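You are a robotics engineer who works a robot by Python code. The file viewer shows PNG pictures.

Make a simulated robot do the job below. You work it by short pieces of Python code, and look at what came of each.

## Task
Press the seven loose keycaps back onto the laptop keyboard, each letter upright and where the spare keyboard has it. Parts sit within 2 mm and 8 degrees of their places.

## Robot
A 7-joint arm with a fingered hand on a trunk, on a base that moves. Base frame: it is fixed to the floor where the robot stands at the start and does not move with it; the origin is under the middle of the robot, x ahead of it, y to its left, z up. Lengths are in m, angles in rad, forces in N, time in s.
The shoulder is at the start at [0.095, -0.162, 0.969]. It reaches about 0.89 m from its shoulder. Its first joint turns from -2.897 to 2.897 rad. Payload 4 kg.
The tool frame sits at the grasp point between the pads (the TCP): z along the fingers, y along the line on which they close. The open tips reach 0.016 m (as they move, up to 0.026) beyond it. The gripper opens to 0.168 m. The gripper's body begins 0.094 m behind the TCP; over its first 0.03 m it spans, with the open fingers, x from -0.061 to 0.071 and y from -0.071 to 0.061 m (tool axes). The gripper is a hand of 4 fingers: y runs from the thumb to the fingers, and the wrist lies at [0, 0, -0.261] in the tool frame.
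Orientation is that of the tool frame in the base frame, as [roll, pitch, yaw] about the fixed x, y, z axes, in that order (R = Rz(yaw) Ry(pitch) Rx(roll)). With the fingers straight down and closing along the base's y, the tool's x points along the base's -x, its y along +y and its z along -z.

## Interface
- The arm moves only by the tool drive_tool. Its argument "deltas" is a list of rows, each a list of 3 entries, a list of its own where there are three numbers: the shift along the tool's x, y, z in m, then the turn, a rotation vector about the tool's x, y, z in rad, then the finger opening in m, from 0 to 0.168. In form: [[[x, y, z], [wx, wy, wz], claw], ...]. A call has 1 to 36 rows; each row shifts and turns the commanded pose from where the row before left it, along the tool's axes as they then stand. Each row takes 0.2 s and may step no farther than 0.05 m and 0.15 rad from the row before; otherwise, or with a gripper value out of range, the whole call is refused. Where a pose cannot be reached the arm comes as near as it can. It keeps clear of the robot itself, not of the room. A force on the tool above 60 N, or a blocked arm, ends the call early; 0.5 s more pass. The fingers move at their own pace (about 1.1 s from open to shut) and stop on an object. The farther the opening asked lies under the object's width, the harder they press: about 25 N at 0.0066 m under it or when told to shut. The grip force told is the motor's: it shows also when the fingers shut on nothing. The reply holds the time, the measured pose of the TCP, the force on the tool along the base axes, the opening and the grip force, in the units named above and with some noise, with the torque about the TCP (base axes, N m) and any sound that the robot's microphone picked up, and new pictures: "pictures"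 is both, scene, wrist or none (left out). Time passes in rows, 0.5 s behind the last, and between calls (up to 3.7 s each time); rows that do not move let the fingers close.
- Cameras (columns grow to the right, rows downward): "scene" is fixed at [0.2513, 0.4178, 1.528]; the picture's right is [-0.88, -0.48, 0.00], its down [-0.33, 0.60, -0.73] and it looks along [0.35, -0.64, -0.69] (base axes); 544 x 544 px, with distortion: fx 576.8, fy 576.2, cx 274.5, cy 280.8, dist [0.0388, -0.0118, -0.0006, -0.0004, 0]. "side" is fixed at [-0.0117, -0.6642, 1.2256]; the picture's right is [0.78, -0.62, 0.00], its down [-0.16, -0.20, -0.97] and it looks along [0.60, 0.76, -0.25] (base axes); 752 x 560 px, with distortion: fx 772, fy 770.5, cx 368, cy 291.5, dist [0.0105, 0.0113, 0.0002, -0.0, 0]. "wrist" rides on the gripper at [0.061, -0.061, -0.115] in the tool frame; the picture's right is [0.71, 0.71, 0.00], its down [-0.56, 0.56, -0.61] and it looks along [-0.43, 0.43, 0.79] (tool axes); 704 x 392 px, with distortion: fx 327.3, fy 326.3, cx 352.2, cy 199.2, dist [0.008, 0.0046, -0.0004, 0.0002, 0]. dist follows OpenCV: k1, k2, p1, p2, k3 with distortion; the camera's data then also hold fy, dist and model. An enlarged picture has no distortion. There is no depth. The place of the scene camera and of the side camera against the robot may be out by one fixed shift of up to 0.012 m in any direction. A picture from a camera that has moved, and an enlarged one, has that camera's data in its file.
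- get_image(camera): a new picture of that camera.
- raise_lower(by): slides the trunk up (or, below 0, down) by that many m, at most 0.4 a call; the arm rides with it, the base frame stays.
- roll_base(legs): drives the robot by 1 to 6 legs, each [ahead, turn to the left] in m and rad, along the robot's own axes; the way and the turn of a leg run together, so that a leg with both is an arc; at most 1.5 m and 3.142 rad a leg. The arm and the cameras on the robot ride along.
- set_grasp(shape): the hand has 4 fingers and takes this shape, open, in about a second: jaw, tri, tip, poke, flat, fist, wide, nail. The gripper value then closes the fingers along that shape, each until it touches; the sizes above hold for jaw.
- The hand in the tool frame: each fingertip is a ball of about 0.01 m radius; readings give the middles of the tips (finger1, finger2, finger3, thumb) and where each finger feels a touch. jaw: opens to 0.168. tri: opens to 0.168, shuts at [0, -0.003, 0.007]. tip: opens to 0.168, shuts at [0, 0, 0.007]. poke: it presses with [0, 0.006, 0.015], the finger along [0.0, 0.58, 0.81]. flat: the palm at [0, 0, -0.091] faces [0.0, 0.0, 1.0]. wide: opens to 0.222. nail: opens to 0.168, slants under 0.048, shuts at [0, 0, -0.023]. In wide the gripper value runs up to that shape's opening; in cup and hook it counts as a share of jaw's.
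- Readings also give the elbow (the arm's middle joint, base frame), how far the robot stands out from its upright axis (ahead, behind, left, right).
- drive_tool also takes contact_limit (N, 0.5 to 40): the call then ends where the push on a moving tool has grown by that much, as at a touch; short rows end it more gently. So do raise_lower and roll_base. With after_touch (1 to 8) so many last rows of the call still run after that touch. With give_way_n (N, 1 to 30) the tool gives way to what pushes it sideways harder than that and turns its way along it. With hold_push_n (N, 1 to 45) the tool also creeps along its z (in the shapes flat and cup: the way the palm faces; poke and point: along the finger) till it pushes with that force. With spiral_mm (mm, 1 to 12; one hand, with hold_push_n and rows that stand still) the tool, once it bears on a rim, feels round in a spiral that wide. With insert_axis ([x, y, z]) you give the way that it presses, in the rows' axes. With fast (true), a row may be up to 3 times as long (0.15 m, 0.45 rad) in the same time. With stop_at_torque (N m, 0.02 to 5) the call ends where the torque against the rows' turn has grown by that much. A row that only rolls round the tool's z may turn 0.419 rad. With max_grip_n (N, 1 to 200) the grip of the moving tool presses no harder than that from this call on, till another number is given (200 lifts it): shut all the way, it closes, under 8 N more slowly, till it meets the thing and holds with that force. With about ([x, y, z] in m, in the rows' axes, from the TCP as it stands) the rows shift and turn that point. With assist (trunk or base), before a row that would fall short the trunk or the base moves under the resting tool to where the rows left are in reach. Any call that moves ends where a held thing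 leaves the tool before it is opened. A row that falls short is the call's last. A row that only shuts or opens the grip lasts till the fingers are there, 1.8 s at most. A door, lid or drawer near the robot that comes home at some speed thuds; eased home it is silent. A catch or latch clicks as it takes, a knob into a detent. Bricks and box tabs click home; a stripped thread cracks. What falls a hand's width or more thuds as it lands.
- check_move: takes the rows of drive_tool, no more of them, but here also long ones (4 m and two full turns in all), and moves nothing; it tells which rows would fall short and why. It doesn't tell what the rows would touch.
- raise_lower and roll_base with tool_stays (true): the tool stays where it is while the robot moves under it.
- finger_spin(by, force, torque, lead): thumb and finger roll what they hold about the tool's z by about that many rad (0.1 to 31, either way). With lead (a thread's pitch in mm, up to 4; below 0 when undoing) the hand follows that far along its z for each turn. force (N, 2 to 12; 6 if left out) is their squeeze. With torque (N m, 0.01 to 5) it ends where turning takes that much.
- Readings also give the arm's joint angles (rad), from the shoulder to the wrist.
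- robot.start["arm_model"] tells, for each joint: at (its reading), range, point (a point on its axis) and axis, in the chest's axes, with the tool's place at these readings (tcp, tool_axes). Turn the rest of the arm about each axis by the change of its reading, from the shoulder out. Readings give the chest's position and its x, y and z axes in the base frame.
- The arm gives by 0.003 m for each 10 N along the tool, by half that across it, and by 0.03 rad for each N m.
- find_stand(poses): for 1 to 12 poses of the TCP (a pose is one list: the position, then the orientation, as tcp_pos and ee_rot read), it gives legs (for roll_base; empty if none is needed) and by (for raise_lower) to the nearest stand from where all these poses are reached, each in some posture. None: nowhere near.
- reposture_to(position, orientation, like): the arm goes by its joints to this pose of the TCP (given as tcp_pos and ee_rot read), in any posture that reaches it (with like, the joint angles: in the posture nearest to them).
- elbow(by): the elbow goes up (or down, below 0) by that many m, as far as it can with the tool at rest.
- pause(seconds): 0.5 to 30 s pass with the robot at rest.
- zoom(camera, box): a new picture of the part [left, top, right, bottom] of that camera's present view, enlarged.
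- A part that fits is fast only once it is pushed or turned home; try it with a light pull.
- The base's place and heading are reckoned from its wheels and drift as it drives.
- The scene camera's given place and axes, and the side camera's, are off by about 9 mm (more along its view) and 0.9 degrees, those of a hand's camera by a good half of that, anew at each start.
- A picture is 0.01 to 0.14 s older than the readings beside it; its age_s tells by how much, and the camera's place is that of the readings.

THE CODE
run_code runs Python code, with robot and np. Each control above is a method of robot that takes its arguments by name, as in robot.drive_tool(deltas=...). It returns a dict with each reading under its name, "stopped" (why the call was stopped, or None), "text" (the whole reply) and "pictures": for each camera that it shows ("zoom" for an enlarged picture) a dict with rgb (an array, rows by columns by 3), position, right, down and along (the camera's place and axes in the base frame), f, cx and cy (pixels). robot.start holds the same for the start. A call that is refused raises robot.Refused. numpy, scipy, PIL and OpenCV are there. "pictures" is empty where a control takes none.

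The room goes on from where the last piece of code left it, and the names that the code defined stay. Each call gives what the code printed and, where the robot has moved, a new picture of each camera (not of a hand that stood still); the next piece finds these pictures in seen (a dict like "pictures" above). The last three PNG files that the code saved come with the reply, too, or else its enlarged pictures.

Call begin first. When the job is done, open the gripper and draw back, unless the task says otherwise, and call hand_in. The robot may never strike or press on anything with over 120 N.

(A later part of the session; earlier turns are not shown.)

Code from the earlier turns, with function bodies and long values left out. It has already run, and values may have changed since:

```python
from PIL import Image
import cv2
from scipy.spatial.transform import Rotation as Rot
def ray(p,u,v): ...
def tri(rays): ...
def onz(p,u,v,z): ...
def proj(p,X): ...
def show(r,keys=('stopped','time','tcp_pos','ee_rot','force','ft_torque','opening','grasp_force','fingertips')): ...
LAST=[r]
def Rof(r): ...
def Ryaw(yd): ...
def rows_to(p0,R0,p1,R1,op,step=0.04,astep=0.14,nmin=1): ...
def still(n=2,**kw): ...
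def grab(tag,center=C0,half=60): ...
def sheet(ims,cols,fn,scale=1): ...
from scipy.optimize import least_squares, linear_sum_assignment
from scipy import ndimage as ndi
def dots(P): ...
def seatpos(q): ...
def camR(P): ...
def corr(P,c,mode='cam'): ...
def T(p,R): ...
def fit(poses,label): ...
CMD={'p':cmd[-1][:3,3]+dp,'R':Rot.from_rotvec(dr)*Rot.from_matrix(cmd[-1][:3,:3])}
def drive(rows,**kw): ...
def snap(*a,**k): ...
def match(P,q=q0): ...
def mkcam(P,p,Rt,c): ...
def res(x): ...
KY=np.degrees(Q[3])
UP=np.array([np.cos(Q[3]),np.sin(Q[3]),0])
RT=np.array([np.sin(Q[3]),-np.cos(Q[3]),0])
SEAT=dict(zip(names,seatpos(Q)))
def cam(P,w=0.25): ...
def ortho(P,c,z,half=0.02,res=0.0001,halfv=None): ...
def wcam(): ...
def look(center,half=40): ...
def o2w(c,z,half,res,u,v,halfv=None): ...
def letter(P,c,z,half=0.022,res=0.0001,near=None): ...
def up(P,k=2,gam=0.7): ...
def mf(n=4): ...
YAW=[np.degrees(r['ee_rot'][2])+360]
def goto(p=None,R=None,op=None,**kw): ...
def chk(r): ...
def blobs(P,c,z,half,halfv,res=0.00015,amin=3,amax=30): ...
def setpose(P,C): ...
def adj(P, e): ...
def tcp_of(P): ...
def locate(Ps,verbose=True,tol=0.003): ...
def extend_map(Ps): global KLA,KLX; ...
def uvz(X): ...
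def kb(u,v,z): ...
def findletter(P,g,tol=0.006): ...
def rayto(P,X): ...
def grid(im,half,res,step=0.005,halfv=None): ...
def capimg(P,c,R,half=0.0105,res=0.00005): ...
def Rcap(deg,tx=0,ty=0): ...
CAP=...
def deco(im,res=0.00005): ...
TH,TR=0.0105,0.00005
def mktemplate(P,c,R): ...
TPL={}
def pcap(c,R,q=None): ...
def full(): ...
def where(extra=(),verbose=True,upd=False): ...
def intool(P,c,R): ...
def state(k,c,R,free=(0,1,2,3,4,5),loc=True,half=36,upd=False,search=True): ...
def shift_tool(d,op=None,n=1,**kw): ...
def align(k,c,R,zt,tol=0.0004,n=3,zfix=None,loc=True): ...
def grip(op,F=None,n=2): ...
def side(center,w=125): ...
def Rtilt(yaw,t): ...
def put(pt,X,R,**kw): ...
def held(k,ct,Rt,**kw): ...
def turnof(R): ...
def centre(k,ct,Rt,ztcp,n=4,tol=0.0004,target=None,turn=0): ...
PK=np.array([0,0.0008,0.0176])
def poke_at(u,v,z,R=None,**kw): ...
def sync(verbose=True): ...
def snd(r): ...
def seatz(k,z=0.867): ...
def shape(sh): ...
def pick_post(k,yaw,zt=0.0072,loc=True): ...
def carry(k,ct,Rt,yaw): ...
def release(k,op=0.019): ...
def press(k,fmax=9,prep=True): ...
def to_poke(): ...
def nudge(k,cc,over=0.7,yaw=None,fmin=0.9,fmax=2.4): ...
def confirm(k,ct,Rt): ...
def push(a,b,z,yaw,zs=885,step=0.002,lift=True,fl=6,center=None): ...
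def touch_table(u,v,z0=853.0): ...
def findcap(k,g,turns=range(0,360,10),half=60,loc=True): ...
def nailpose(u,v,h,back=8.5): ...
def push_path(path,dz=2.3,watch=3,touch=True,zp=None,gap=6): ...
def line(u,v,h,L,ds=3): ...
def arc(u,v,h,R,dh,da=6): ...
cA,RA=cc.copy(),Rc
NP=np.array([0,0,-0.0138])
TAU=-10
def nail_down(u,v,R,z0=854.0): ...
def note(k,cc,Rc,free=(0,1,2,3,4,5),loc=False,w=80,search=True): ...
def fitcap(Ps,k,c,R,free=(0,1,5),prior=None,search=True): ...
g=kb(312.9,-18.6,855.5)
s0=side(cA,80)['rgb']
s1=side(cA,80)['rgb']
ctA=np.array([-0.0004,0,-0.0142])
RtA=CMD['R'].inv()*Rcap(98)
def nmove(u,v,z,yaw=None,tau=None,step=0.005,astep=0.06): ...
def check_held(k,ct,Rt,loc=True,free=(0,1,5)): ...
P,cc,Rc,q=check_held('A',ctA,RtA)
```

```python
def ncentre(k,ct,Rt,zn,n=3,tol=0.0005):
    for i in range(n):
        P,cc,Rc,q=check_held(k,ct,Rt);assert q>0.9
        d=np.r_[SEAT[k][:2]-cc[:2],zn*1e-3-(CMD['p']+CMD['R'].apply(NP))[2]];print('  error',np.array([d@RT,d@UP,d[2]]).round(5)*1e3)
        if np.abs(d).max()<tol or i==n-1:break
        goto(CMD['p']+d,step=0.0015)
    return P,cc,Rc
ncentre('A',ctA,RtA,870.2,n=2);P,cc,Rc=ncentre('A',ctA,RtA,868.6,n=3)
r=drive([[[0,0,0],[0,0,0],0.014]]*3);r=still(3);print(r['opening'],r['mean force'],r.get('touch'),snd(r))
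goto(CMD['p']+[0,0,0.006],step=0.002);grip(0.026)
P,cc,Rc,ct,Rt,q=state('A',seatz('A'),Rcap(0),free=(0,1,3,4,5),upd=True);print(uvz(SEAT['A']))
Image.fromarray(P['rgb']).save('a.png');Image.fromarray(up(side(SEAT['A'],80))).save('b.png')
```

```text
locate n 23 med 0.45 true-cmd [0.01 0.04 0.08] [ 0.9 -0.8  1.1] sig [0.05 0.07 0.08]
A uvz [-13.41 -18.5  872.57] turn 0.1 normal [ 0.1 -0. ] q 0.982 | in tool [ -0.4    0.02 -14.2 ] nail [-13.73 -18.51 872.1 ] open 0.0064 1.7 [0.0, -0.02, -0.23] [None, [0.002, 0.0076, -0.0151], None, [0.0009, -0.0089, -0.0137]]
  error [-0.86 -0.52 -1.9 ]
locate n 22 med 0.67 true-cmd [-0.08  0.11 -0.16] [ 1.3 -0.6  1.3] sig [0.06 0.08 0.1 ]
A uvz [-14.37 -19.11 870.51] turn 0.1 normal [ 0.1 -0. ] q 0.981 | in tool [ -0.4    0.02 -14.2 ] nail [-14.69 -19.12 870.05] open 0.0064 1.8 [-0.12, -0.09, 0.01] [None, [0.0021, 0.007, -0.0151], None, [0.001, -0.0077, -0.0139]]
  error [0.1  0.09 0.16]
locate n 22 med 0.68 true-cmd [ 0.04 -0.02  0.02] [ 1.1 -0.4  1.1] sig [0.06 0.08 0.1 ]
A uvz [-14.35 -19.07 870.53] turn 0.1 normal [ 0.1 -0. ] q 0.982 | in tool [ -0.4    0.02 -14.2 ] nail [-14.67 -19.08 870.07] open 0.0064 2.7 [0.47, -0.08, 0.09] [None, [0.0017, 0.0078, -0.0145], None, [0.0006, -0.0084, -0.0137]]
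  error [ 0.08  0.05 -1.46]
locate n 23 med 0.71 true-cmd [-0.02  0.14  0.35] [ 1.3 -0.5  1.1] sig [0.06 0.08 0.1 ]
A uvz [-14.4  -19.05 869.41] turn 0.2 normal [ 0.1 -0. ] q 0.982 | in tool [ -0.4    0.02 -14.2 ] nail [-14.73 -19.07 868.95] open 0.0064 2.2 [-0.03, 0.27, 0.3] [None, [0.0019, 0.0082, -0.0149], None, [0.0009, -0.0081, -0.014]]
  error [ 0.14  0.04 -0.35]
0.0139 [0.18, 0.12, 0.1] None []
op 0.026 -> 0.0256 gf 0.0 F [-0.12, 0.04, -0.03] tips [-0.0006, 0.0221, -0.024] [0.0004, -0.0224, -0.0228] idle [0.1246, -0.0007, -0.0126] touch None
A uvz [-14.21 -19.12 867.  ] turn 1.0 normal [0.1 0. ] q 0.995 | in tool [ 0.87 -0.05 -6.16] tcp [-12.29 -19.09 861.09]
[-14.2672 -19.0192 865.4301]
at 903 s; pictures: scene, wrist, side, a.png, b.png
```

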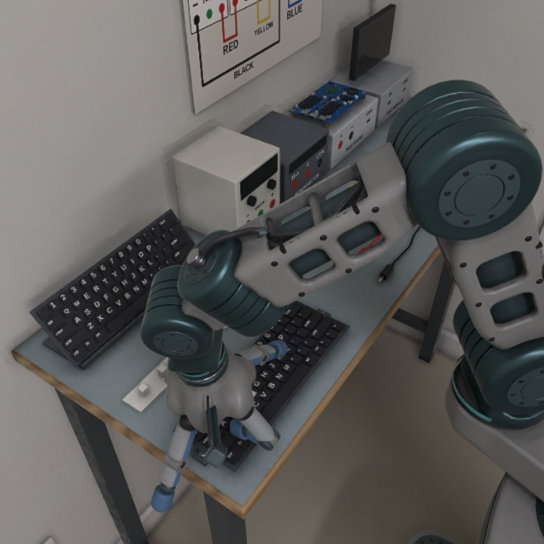

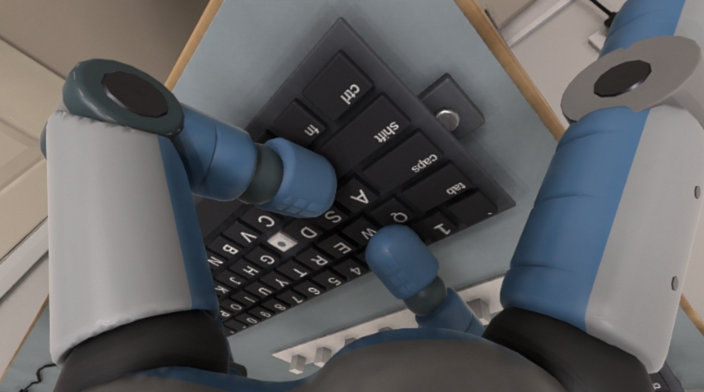

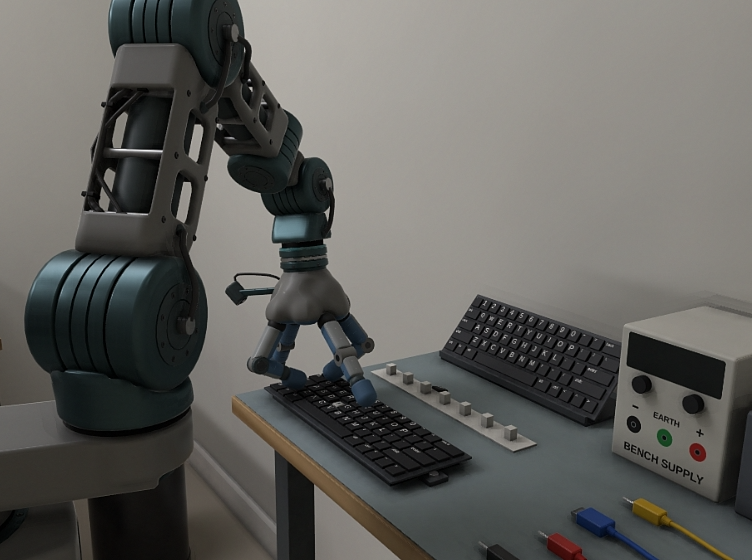

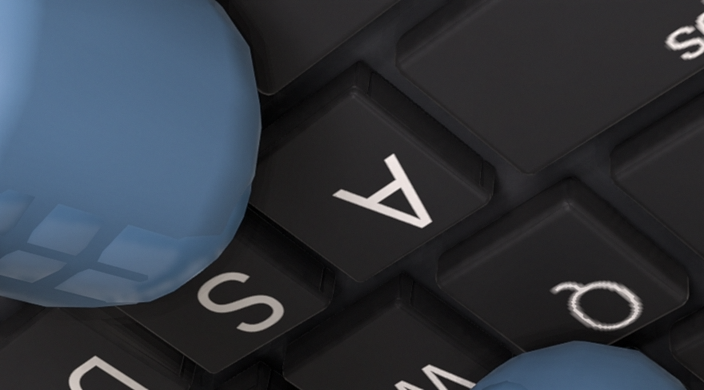

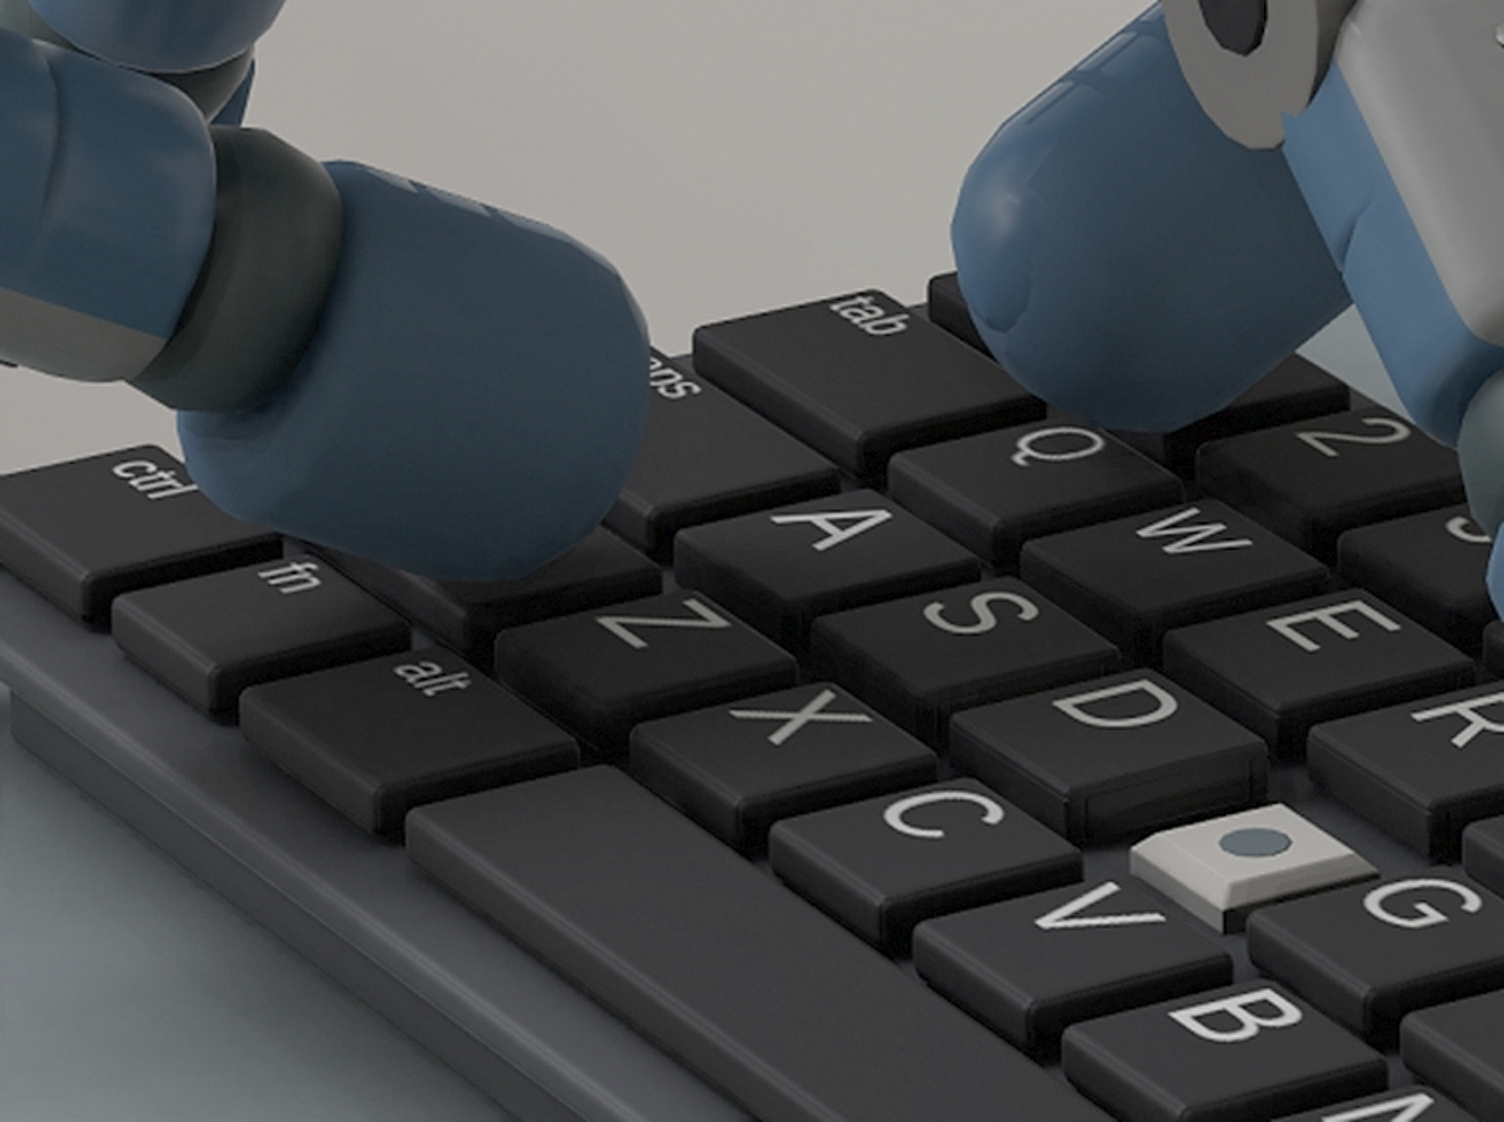

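```python
goto(CMD['p']+[0,0,0.09],step=0.012);goto(kb(-10,-15,975),Ryaw(KY+90));YAW[0]=KY+90
shape('poke');robot.pause(seconds=1)
out=press('A',prep=False)
goto(kb(55,115,945));still(2)
P,cc,Rc,ct,Rt,q=state('F',CAP['F'],Rcap(0,-13),upd=True);Image.fromarray(P['rgb']).save('a.png')
```

```text
nail at [-13.5 -19.2 869.4]
868.0 [ 0.07 -0.08 -0.2 ] None []
867.2 [-0.02  0.29  1.84] [0.0011, -0.0004, 0.018] ['heard: snap']
866.4 [-0.65  0.1   3.64] [0.001, -0.0011, 0.0183] []
865.6 [-0.5 -0.1  4.9] [0.0005, -0.0003, 0.0175] []
A uvz [-14.18 -19.03 867.  ] turn 1.1 normal [-0.1  0. ] q 0.998 | in tool [ 0.26  1.33 65.69] tcp [-13.98 -20.16 932.69]
seat [-14.27 -19.02 865.43] ['heard: snap']
F uvz [ 47.97 134.98 852.03] turn 0.2 normal [-1.6 11.7] q 0.998 | in tool [ 7.32 18.67 93.1 ] tcp [ 55.19 116.4  945.15]
at 927 s; pictures: scene, wrist, side, b.png, a.png
```

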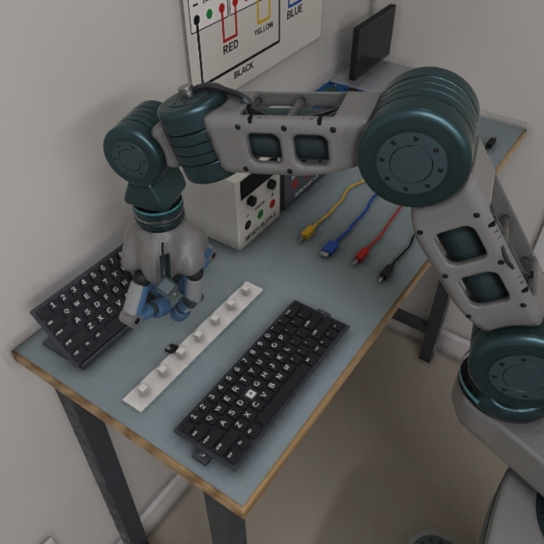

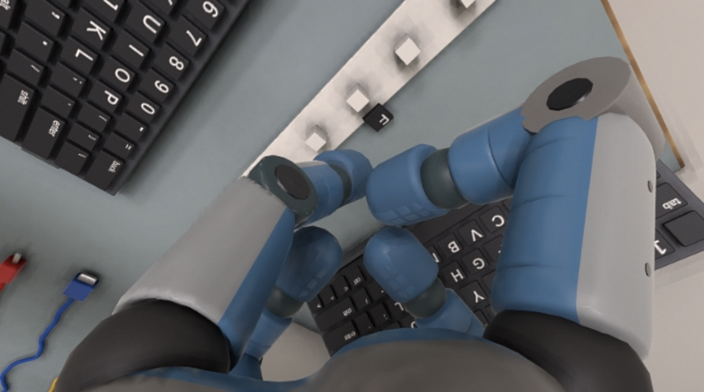

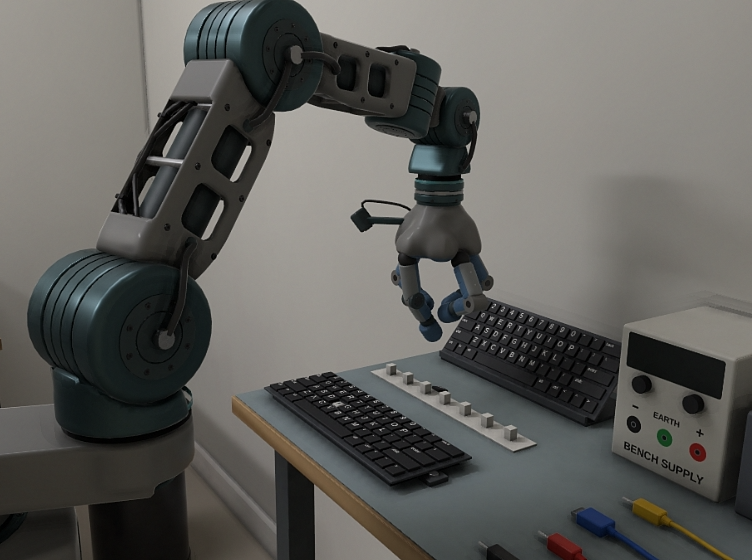

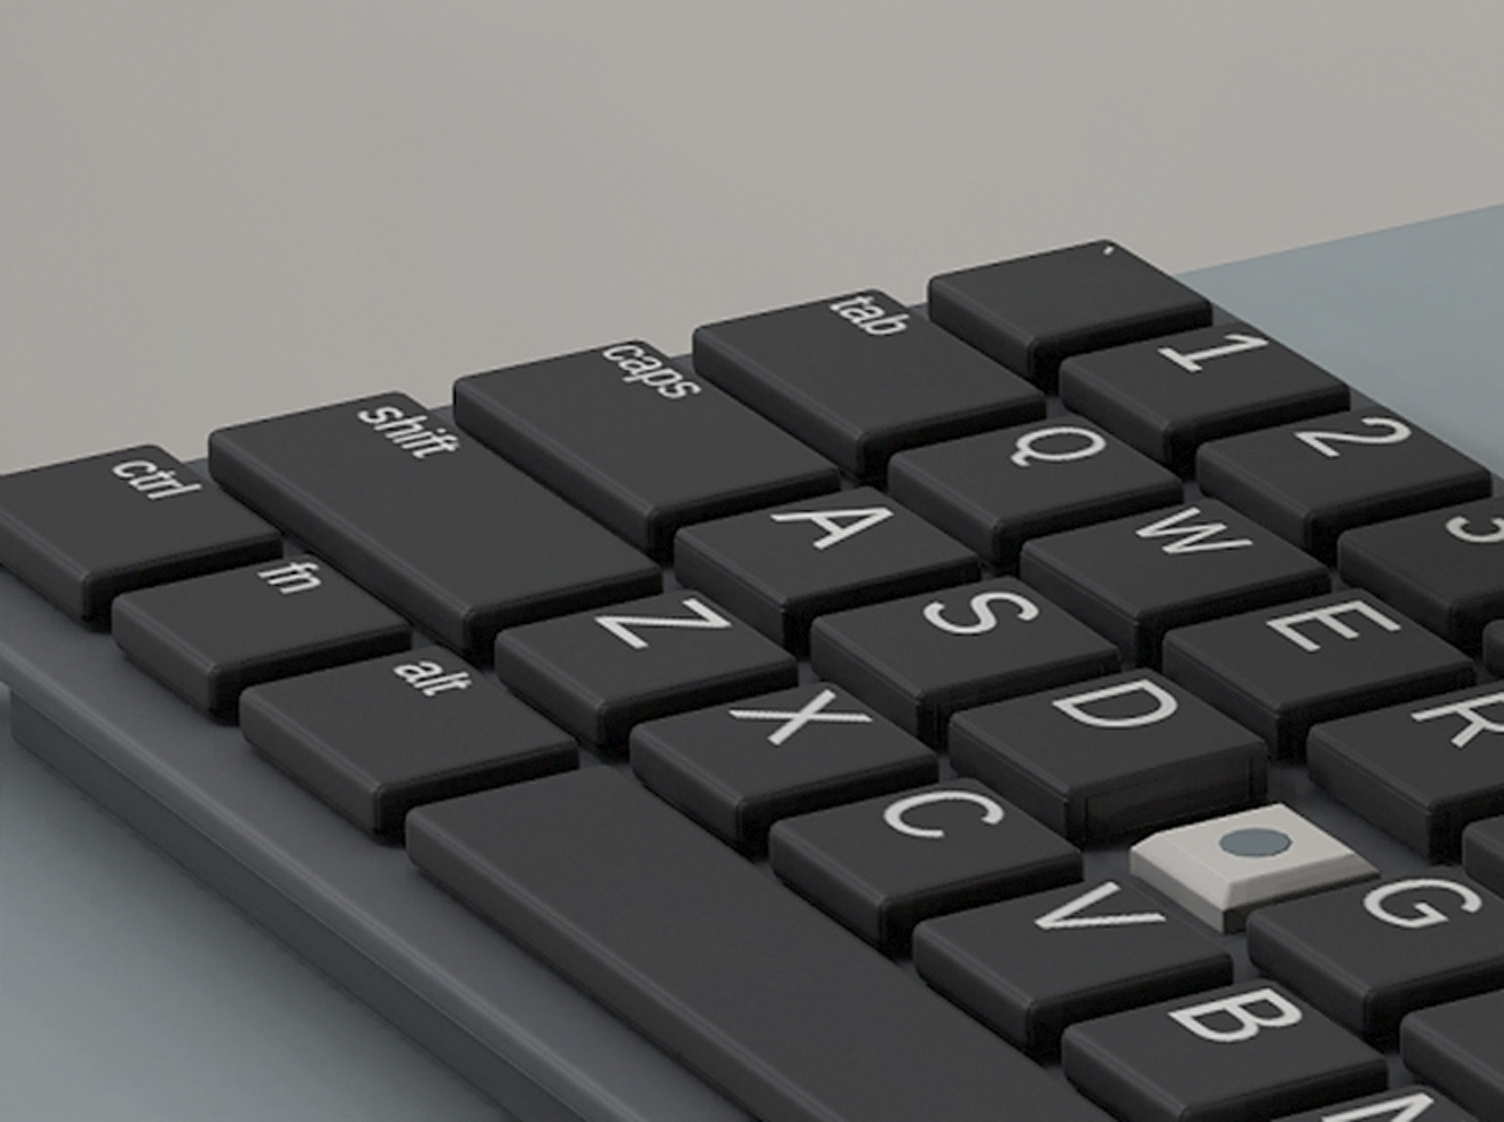

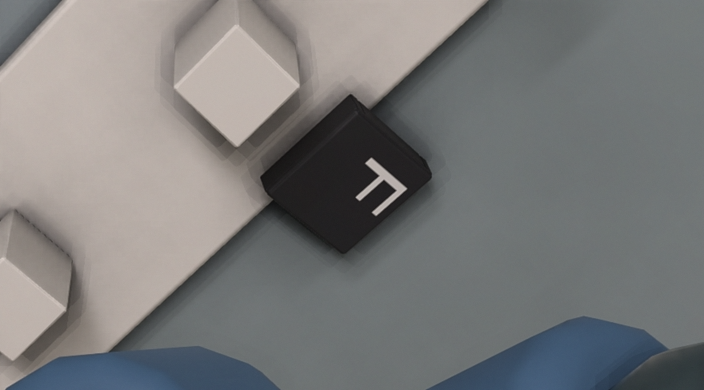

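```python
print(uvz(CAP['F']),uvz(SEAT['F']), PK, NP)
r=robot.get_image(camera='wrist');Image.fromarray(r['pictures']['wrist']['rgb']).save('a.png')
r=robot.get_image(camera='scene');Image.fromarray(r['pictures']['scene']['rgb']).save('b.png')
Image.fromarray(up(side(CAP['F'],100))).save('c.png')
```

```text
[ 47.3  133.4  855.66] [ 42.8016 -19.0192 865.4301] [0.     0.0008 0.0176] [ 0.      0.     -0.0138]
at 927 s; pictures: a.png, b.png, c.png
```

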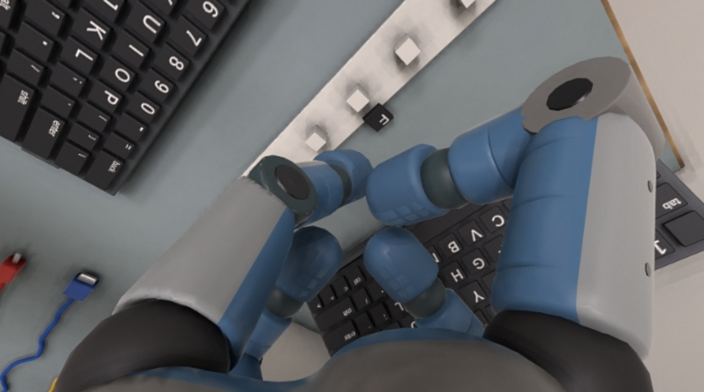

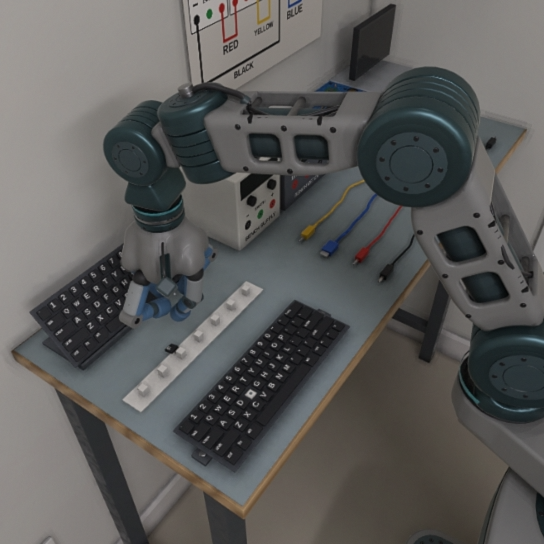

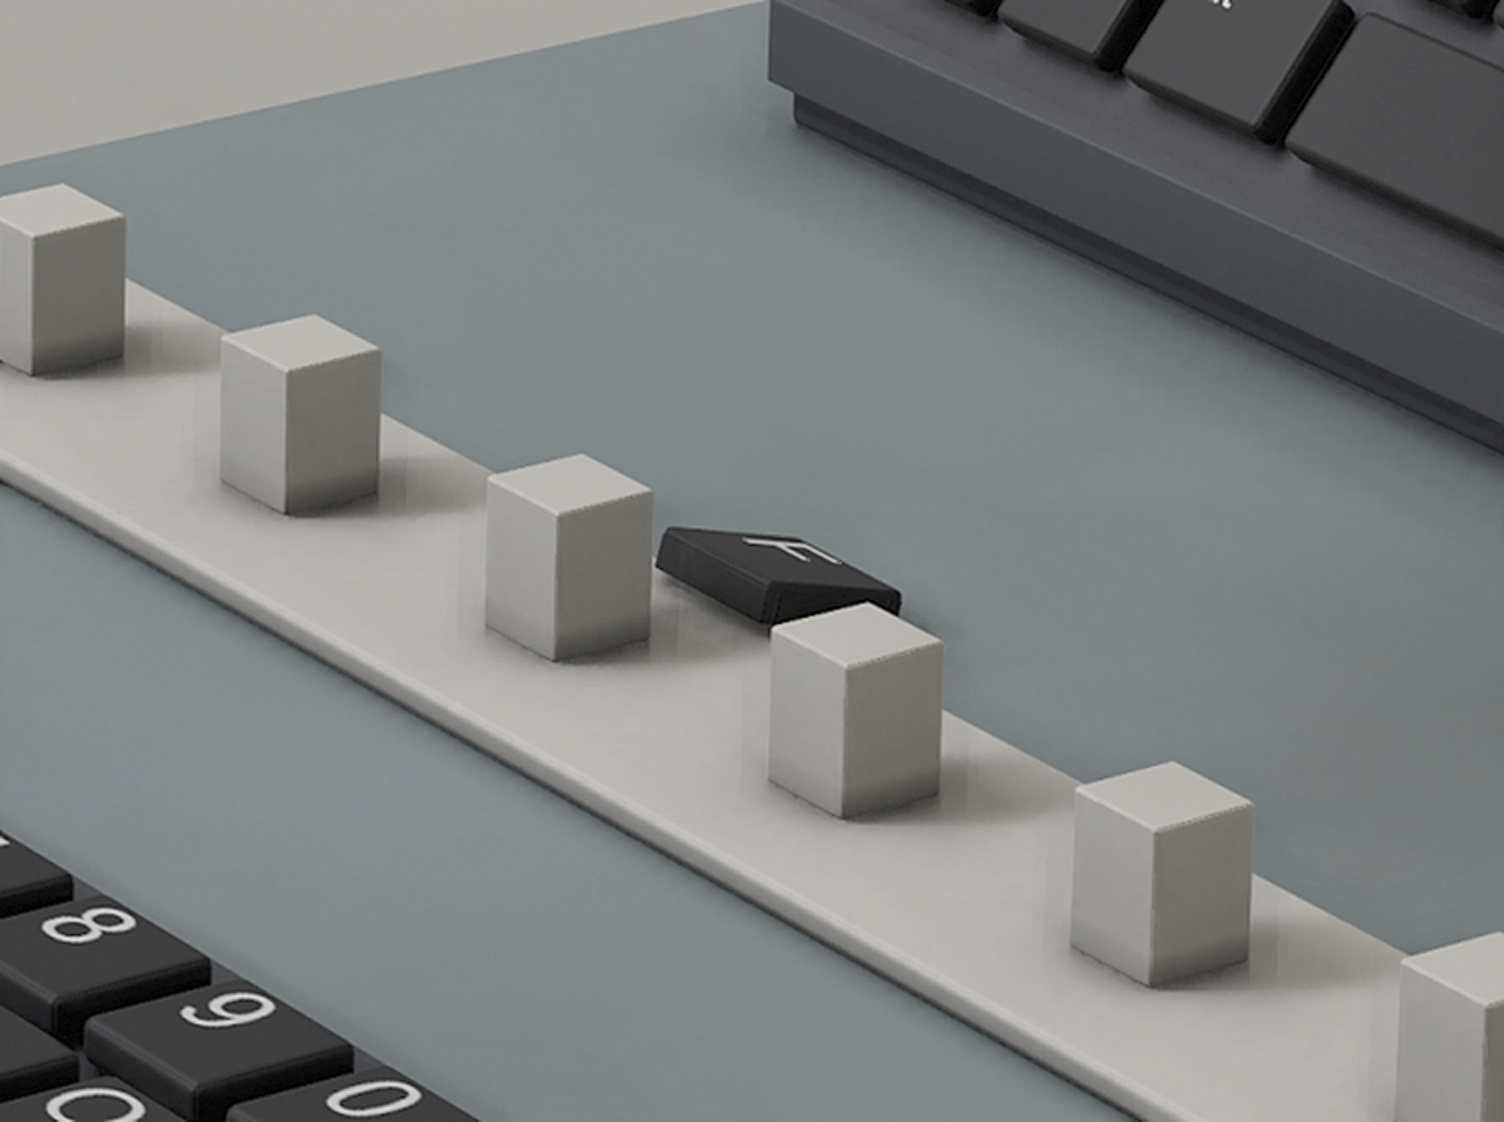

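```python
out=state('F',CAP['F'],Rcap(0,-13),free=(0,1,5),upd=True)
push((33,133.4),(57,133.4),854.3,KY)
out=state('F',kb(65.3,133.4,855.66),Rcap(0,-13),free=(0,1,5),upd=True)
Image.fromarray(up(side(kb(65,130,856),80))).save('c.png')
```

```text
F uvz [ 47.1  133.61 855.63] turn 0.2 normal [ 0.  12.9] q 0.996 | in tool [ 8.17 17.28 89.52] tcp [ 55.19 116.43 945.17]
locate: only 0
locate: only 0
[ 0.    0.03 -0.06] None
[ 39.  133.4] [-0.34 -0.25  0.11] None
[ 45.  133.4] [-0.06 -0.22  0.13] None
[ 51.  133.4] [0.03 0.8  0.49] [None, None, None, [-0.0026, -0.0003, 0.0159]]
[ 57.  133.4] [-0.23  0.01  0.54] [None, None, None, [-0.0017, 0.0004, 0.0155]]
F uvz [ 63.56 134.21 855.49] turn 0.7 normal [ 0.  12.9] q 0.981 | in tool [ 0.36  8.76 77.07] tcp [ 54.61 133.83 932.54]
at 946 s; pictures: scene, wrist, side, b.png, c.png
```

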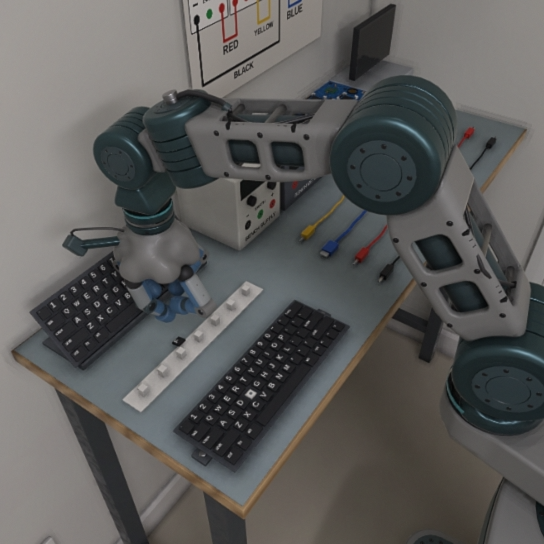

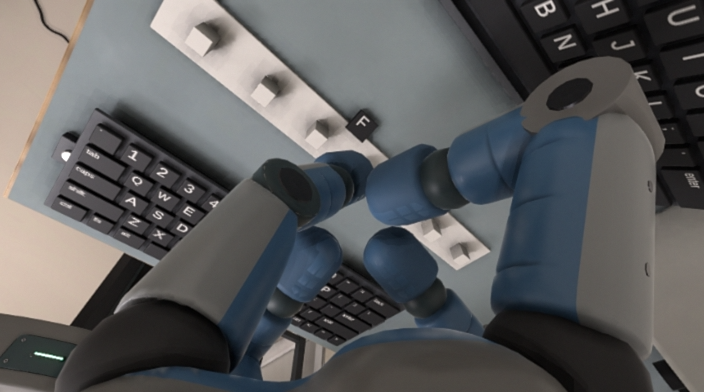

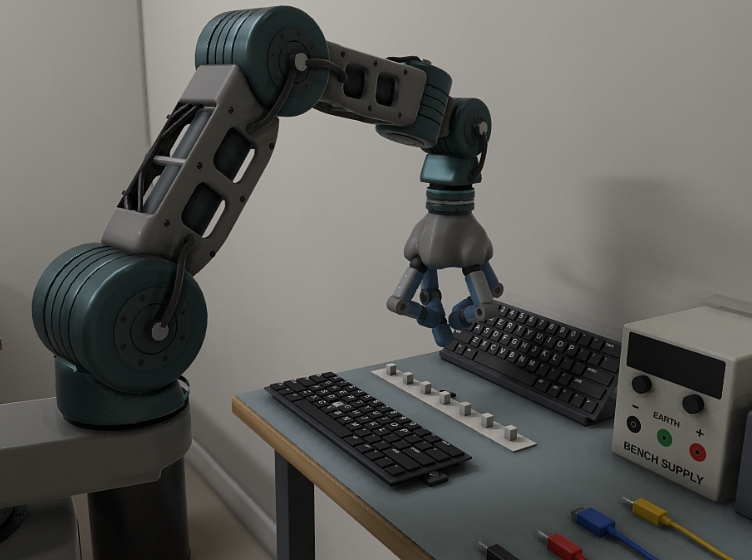

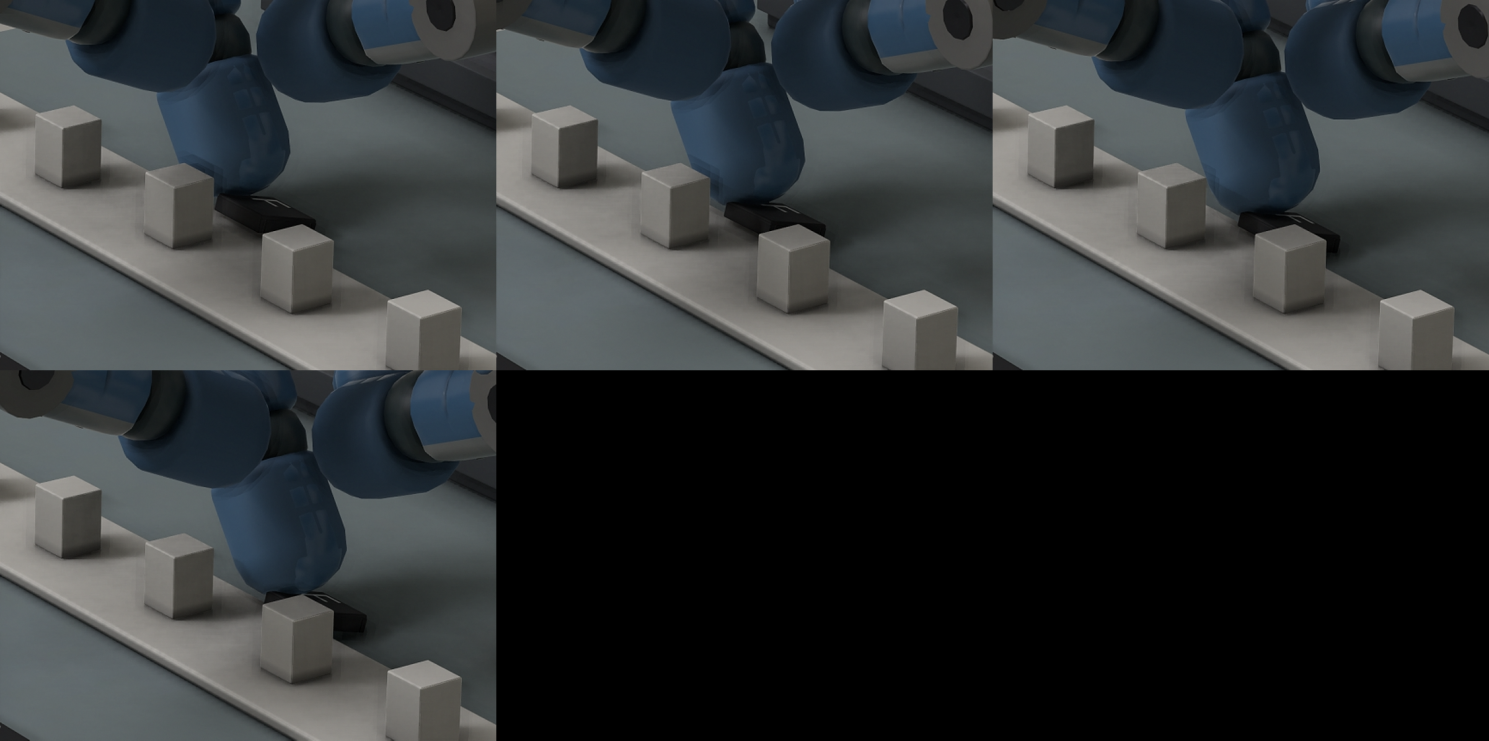

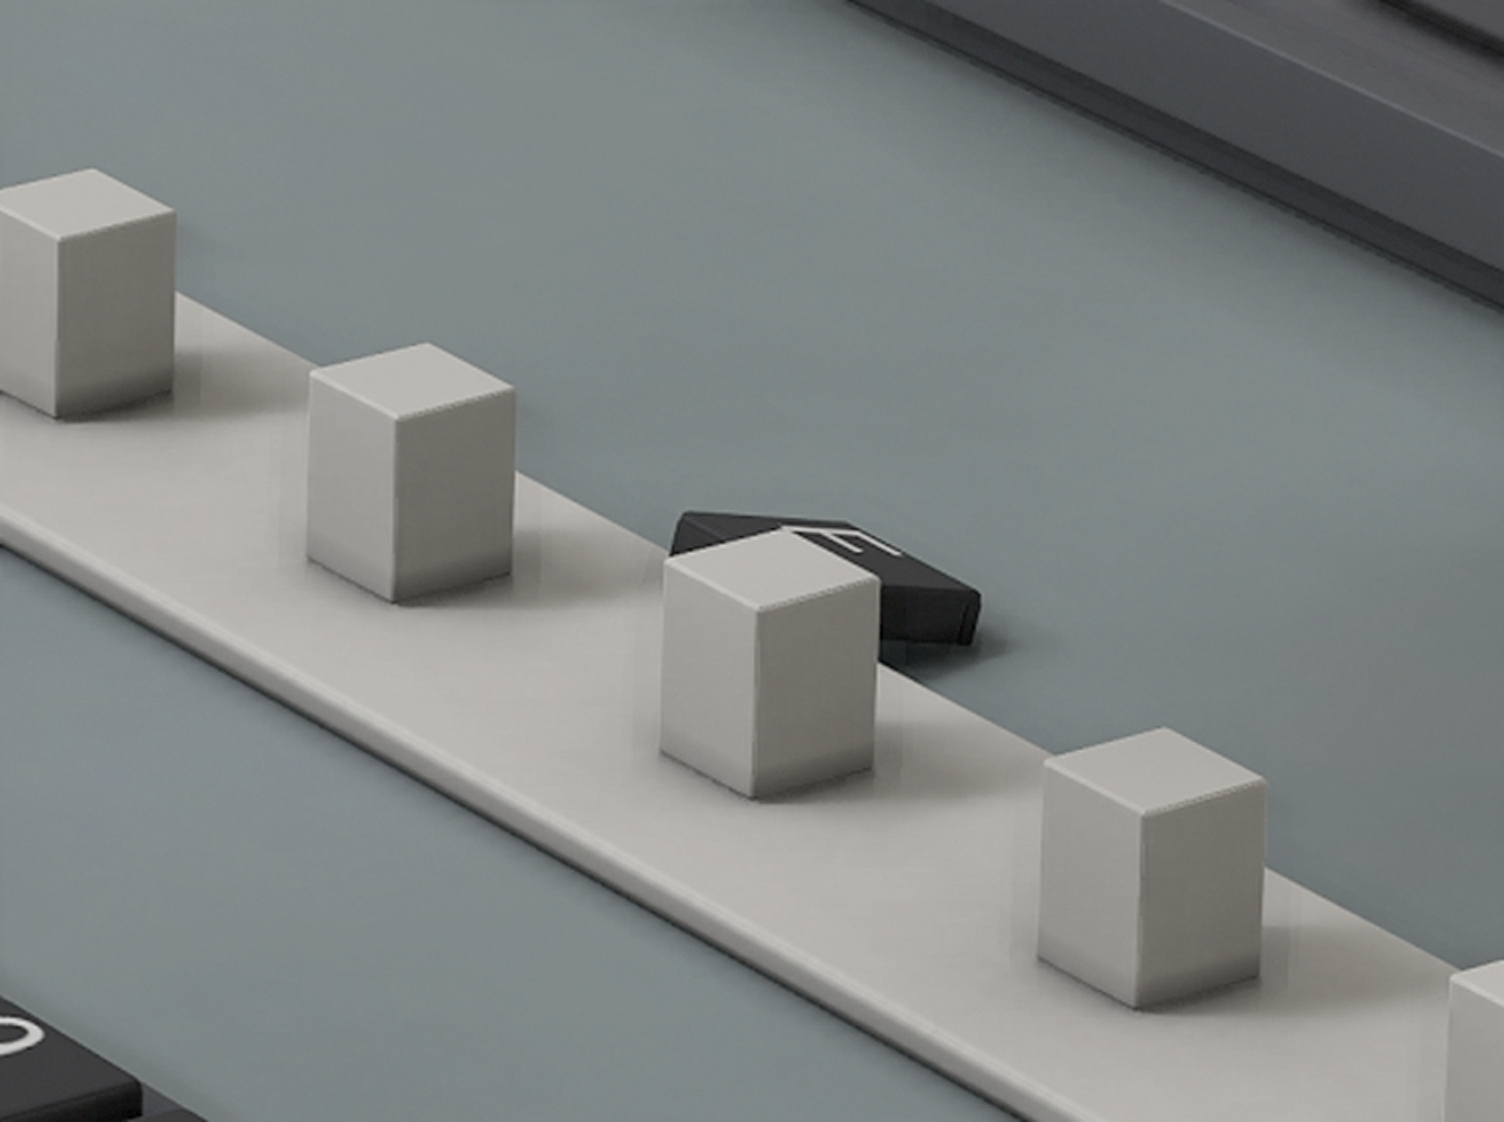

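```python
poke_at(64,149,915,step=0.015);goto(R=KY+90);poke_at(64,149,915)
out=state('F',kb(63.6,134.2,855.6),Rcap(0,-13),free=(0,1,5),upd=True)
uF,vF,_=uvz(out[1])
uF=float(np.clip(uF,62.5,67))
poke_at(uF,149,880,step=0.015);sync(False);poke_at(uF,149,858,step=0.006)
zc=touch_table(uF,149,853.5)
poke_at(uF,149,zc+2.0);f0,r=mf(5);sims=[]
for v,dz in [(143,2.0),(140,2.2),(137,2.6),(134.5,3.2)]:
    poke_at(uF,v,zc+dz,step=0.0015);f,r=mf(3);print(v,(f-f0).round(2),r.get('touch'))
    sims.append(side(kb(64,125,858),70)['rgb'])
    if np.linalg.norm(f-f0)>3:break
poke_at(uF,v+1.5,zc+dz+1.5);poke_at(uF,v+1.5,zc+12,step=0.004);poke_at(uF,v+1.5,915,step=0.015);still(2)
sheet(sims,2,'b.png',0.9)
out=state('F',kb(uF,126,856.7),Rcap(0),free=(0,1,3,5),upd=True)
Image.fromarray(up(side(kb(65,125,856),80))).save('c.png')
```

```text
F uvz [ 63.54 133.67 855.73] turn 0.5 normal [-0.  12.9] q 0.994 | in tool [  0.32 -14.5   76.97] tcp [ 63.87 148.12 932.72]
[(np.float64(853.5), np.float64(0.14)), (np.float64(852.8), np.float64(0.28)), (np.float64(852.1), np.float64(0.31)), (np.float64(851.4), np.float64(0.08)), (np.float64(850.7), np.float64(-0.25)), (np.float64(850.0), np.float64(0.09)), (np.float64(849.3), np.float64(0.43)), (np.float64(848.6), np.float64(3.04))] contact at 849.52
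143 [-0.13 -0.08 -0.32] None
140 [-0.35  0.24  0.16] None
137 [0.91 0.06 0.4 ] [None, None, None, [-0.0022, -0.0035, 0.0147]]
134.5 [ 1.78 -0.51  1.7 ] [None, None, None, [-0.0009, -0.0022, 0.0165]]
F uvz [ 63.56 126.18 856.7 ] turn 1.7 normal [ 0.1 -6.7] q 0.997 | in tool [-0.07 -8.41 76.48] tcp [ 63.67 134.53 933.19]
at 977 s; pictures: scene, wrist, side, b.png, c.png
```

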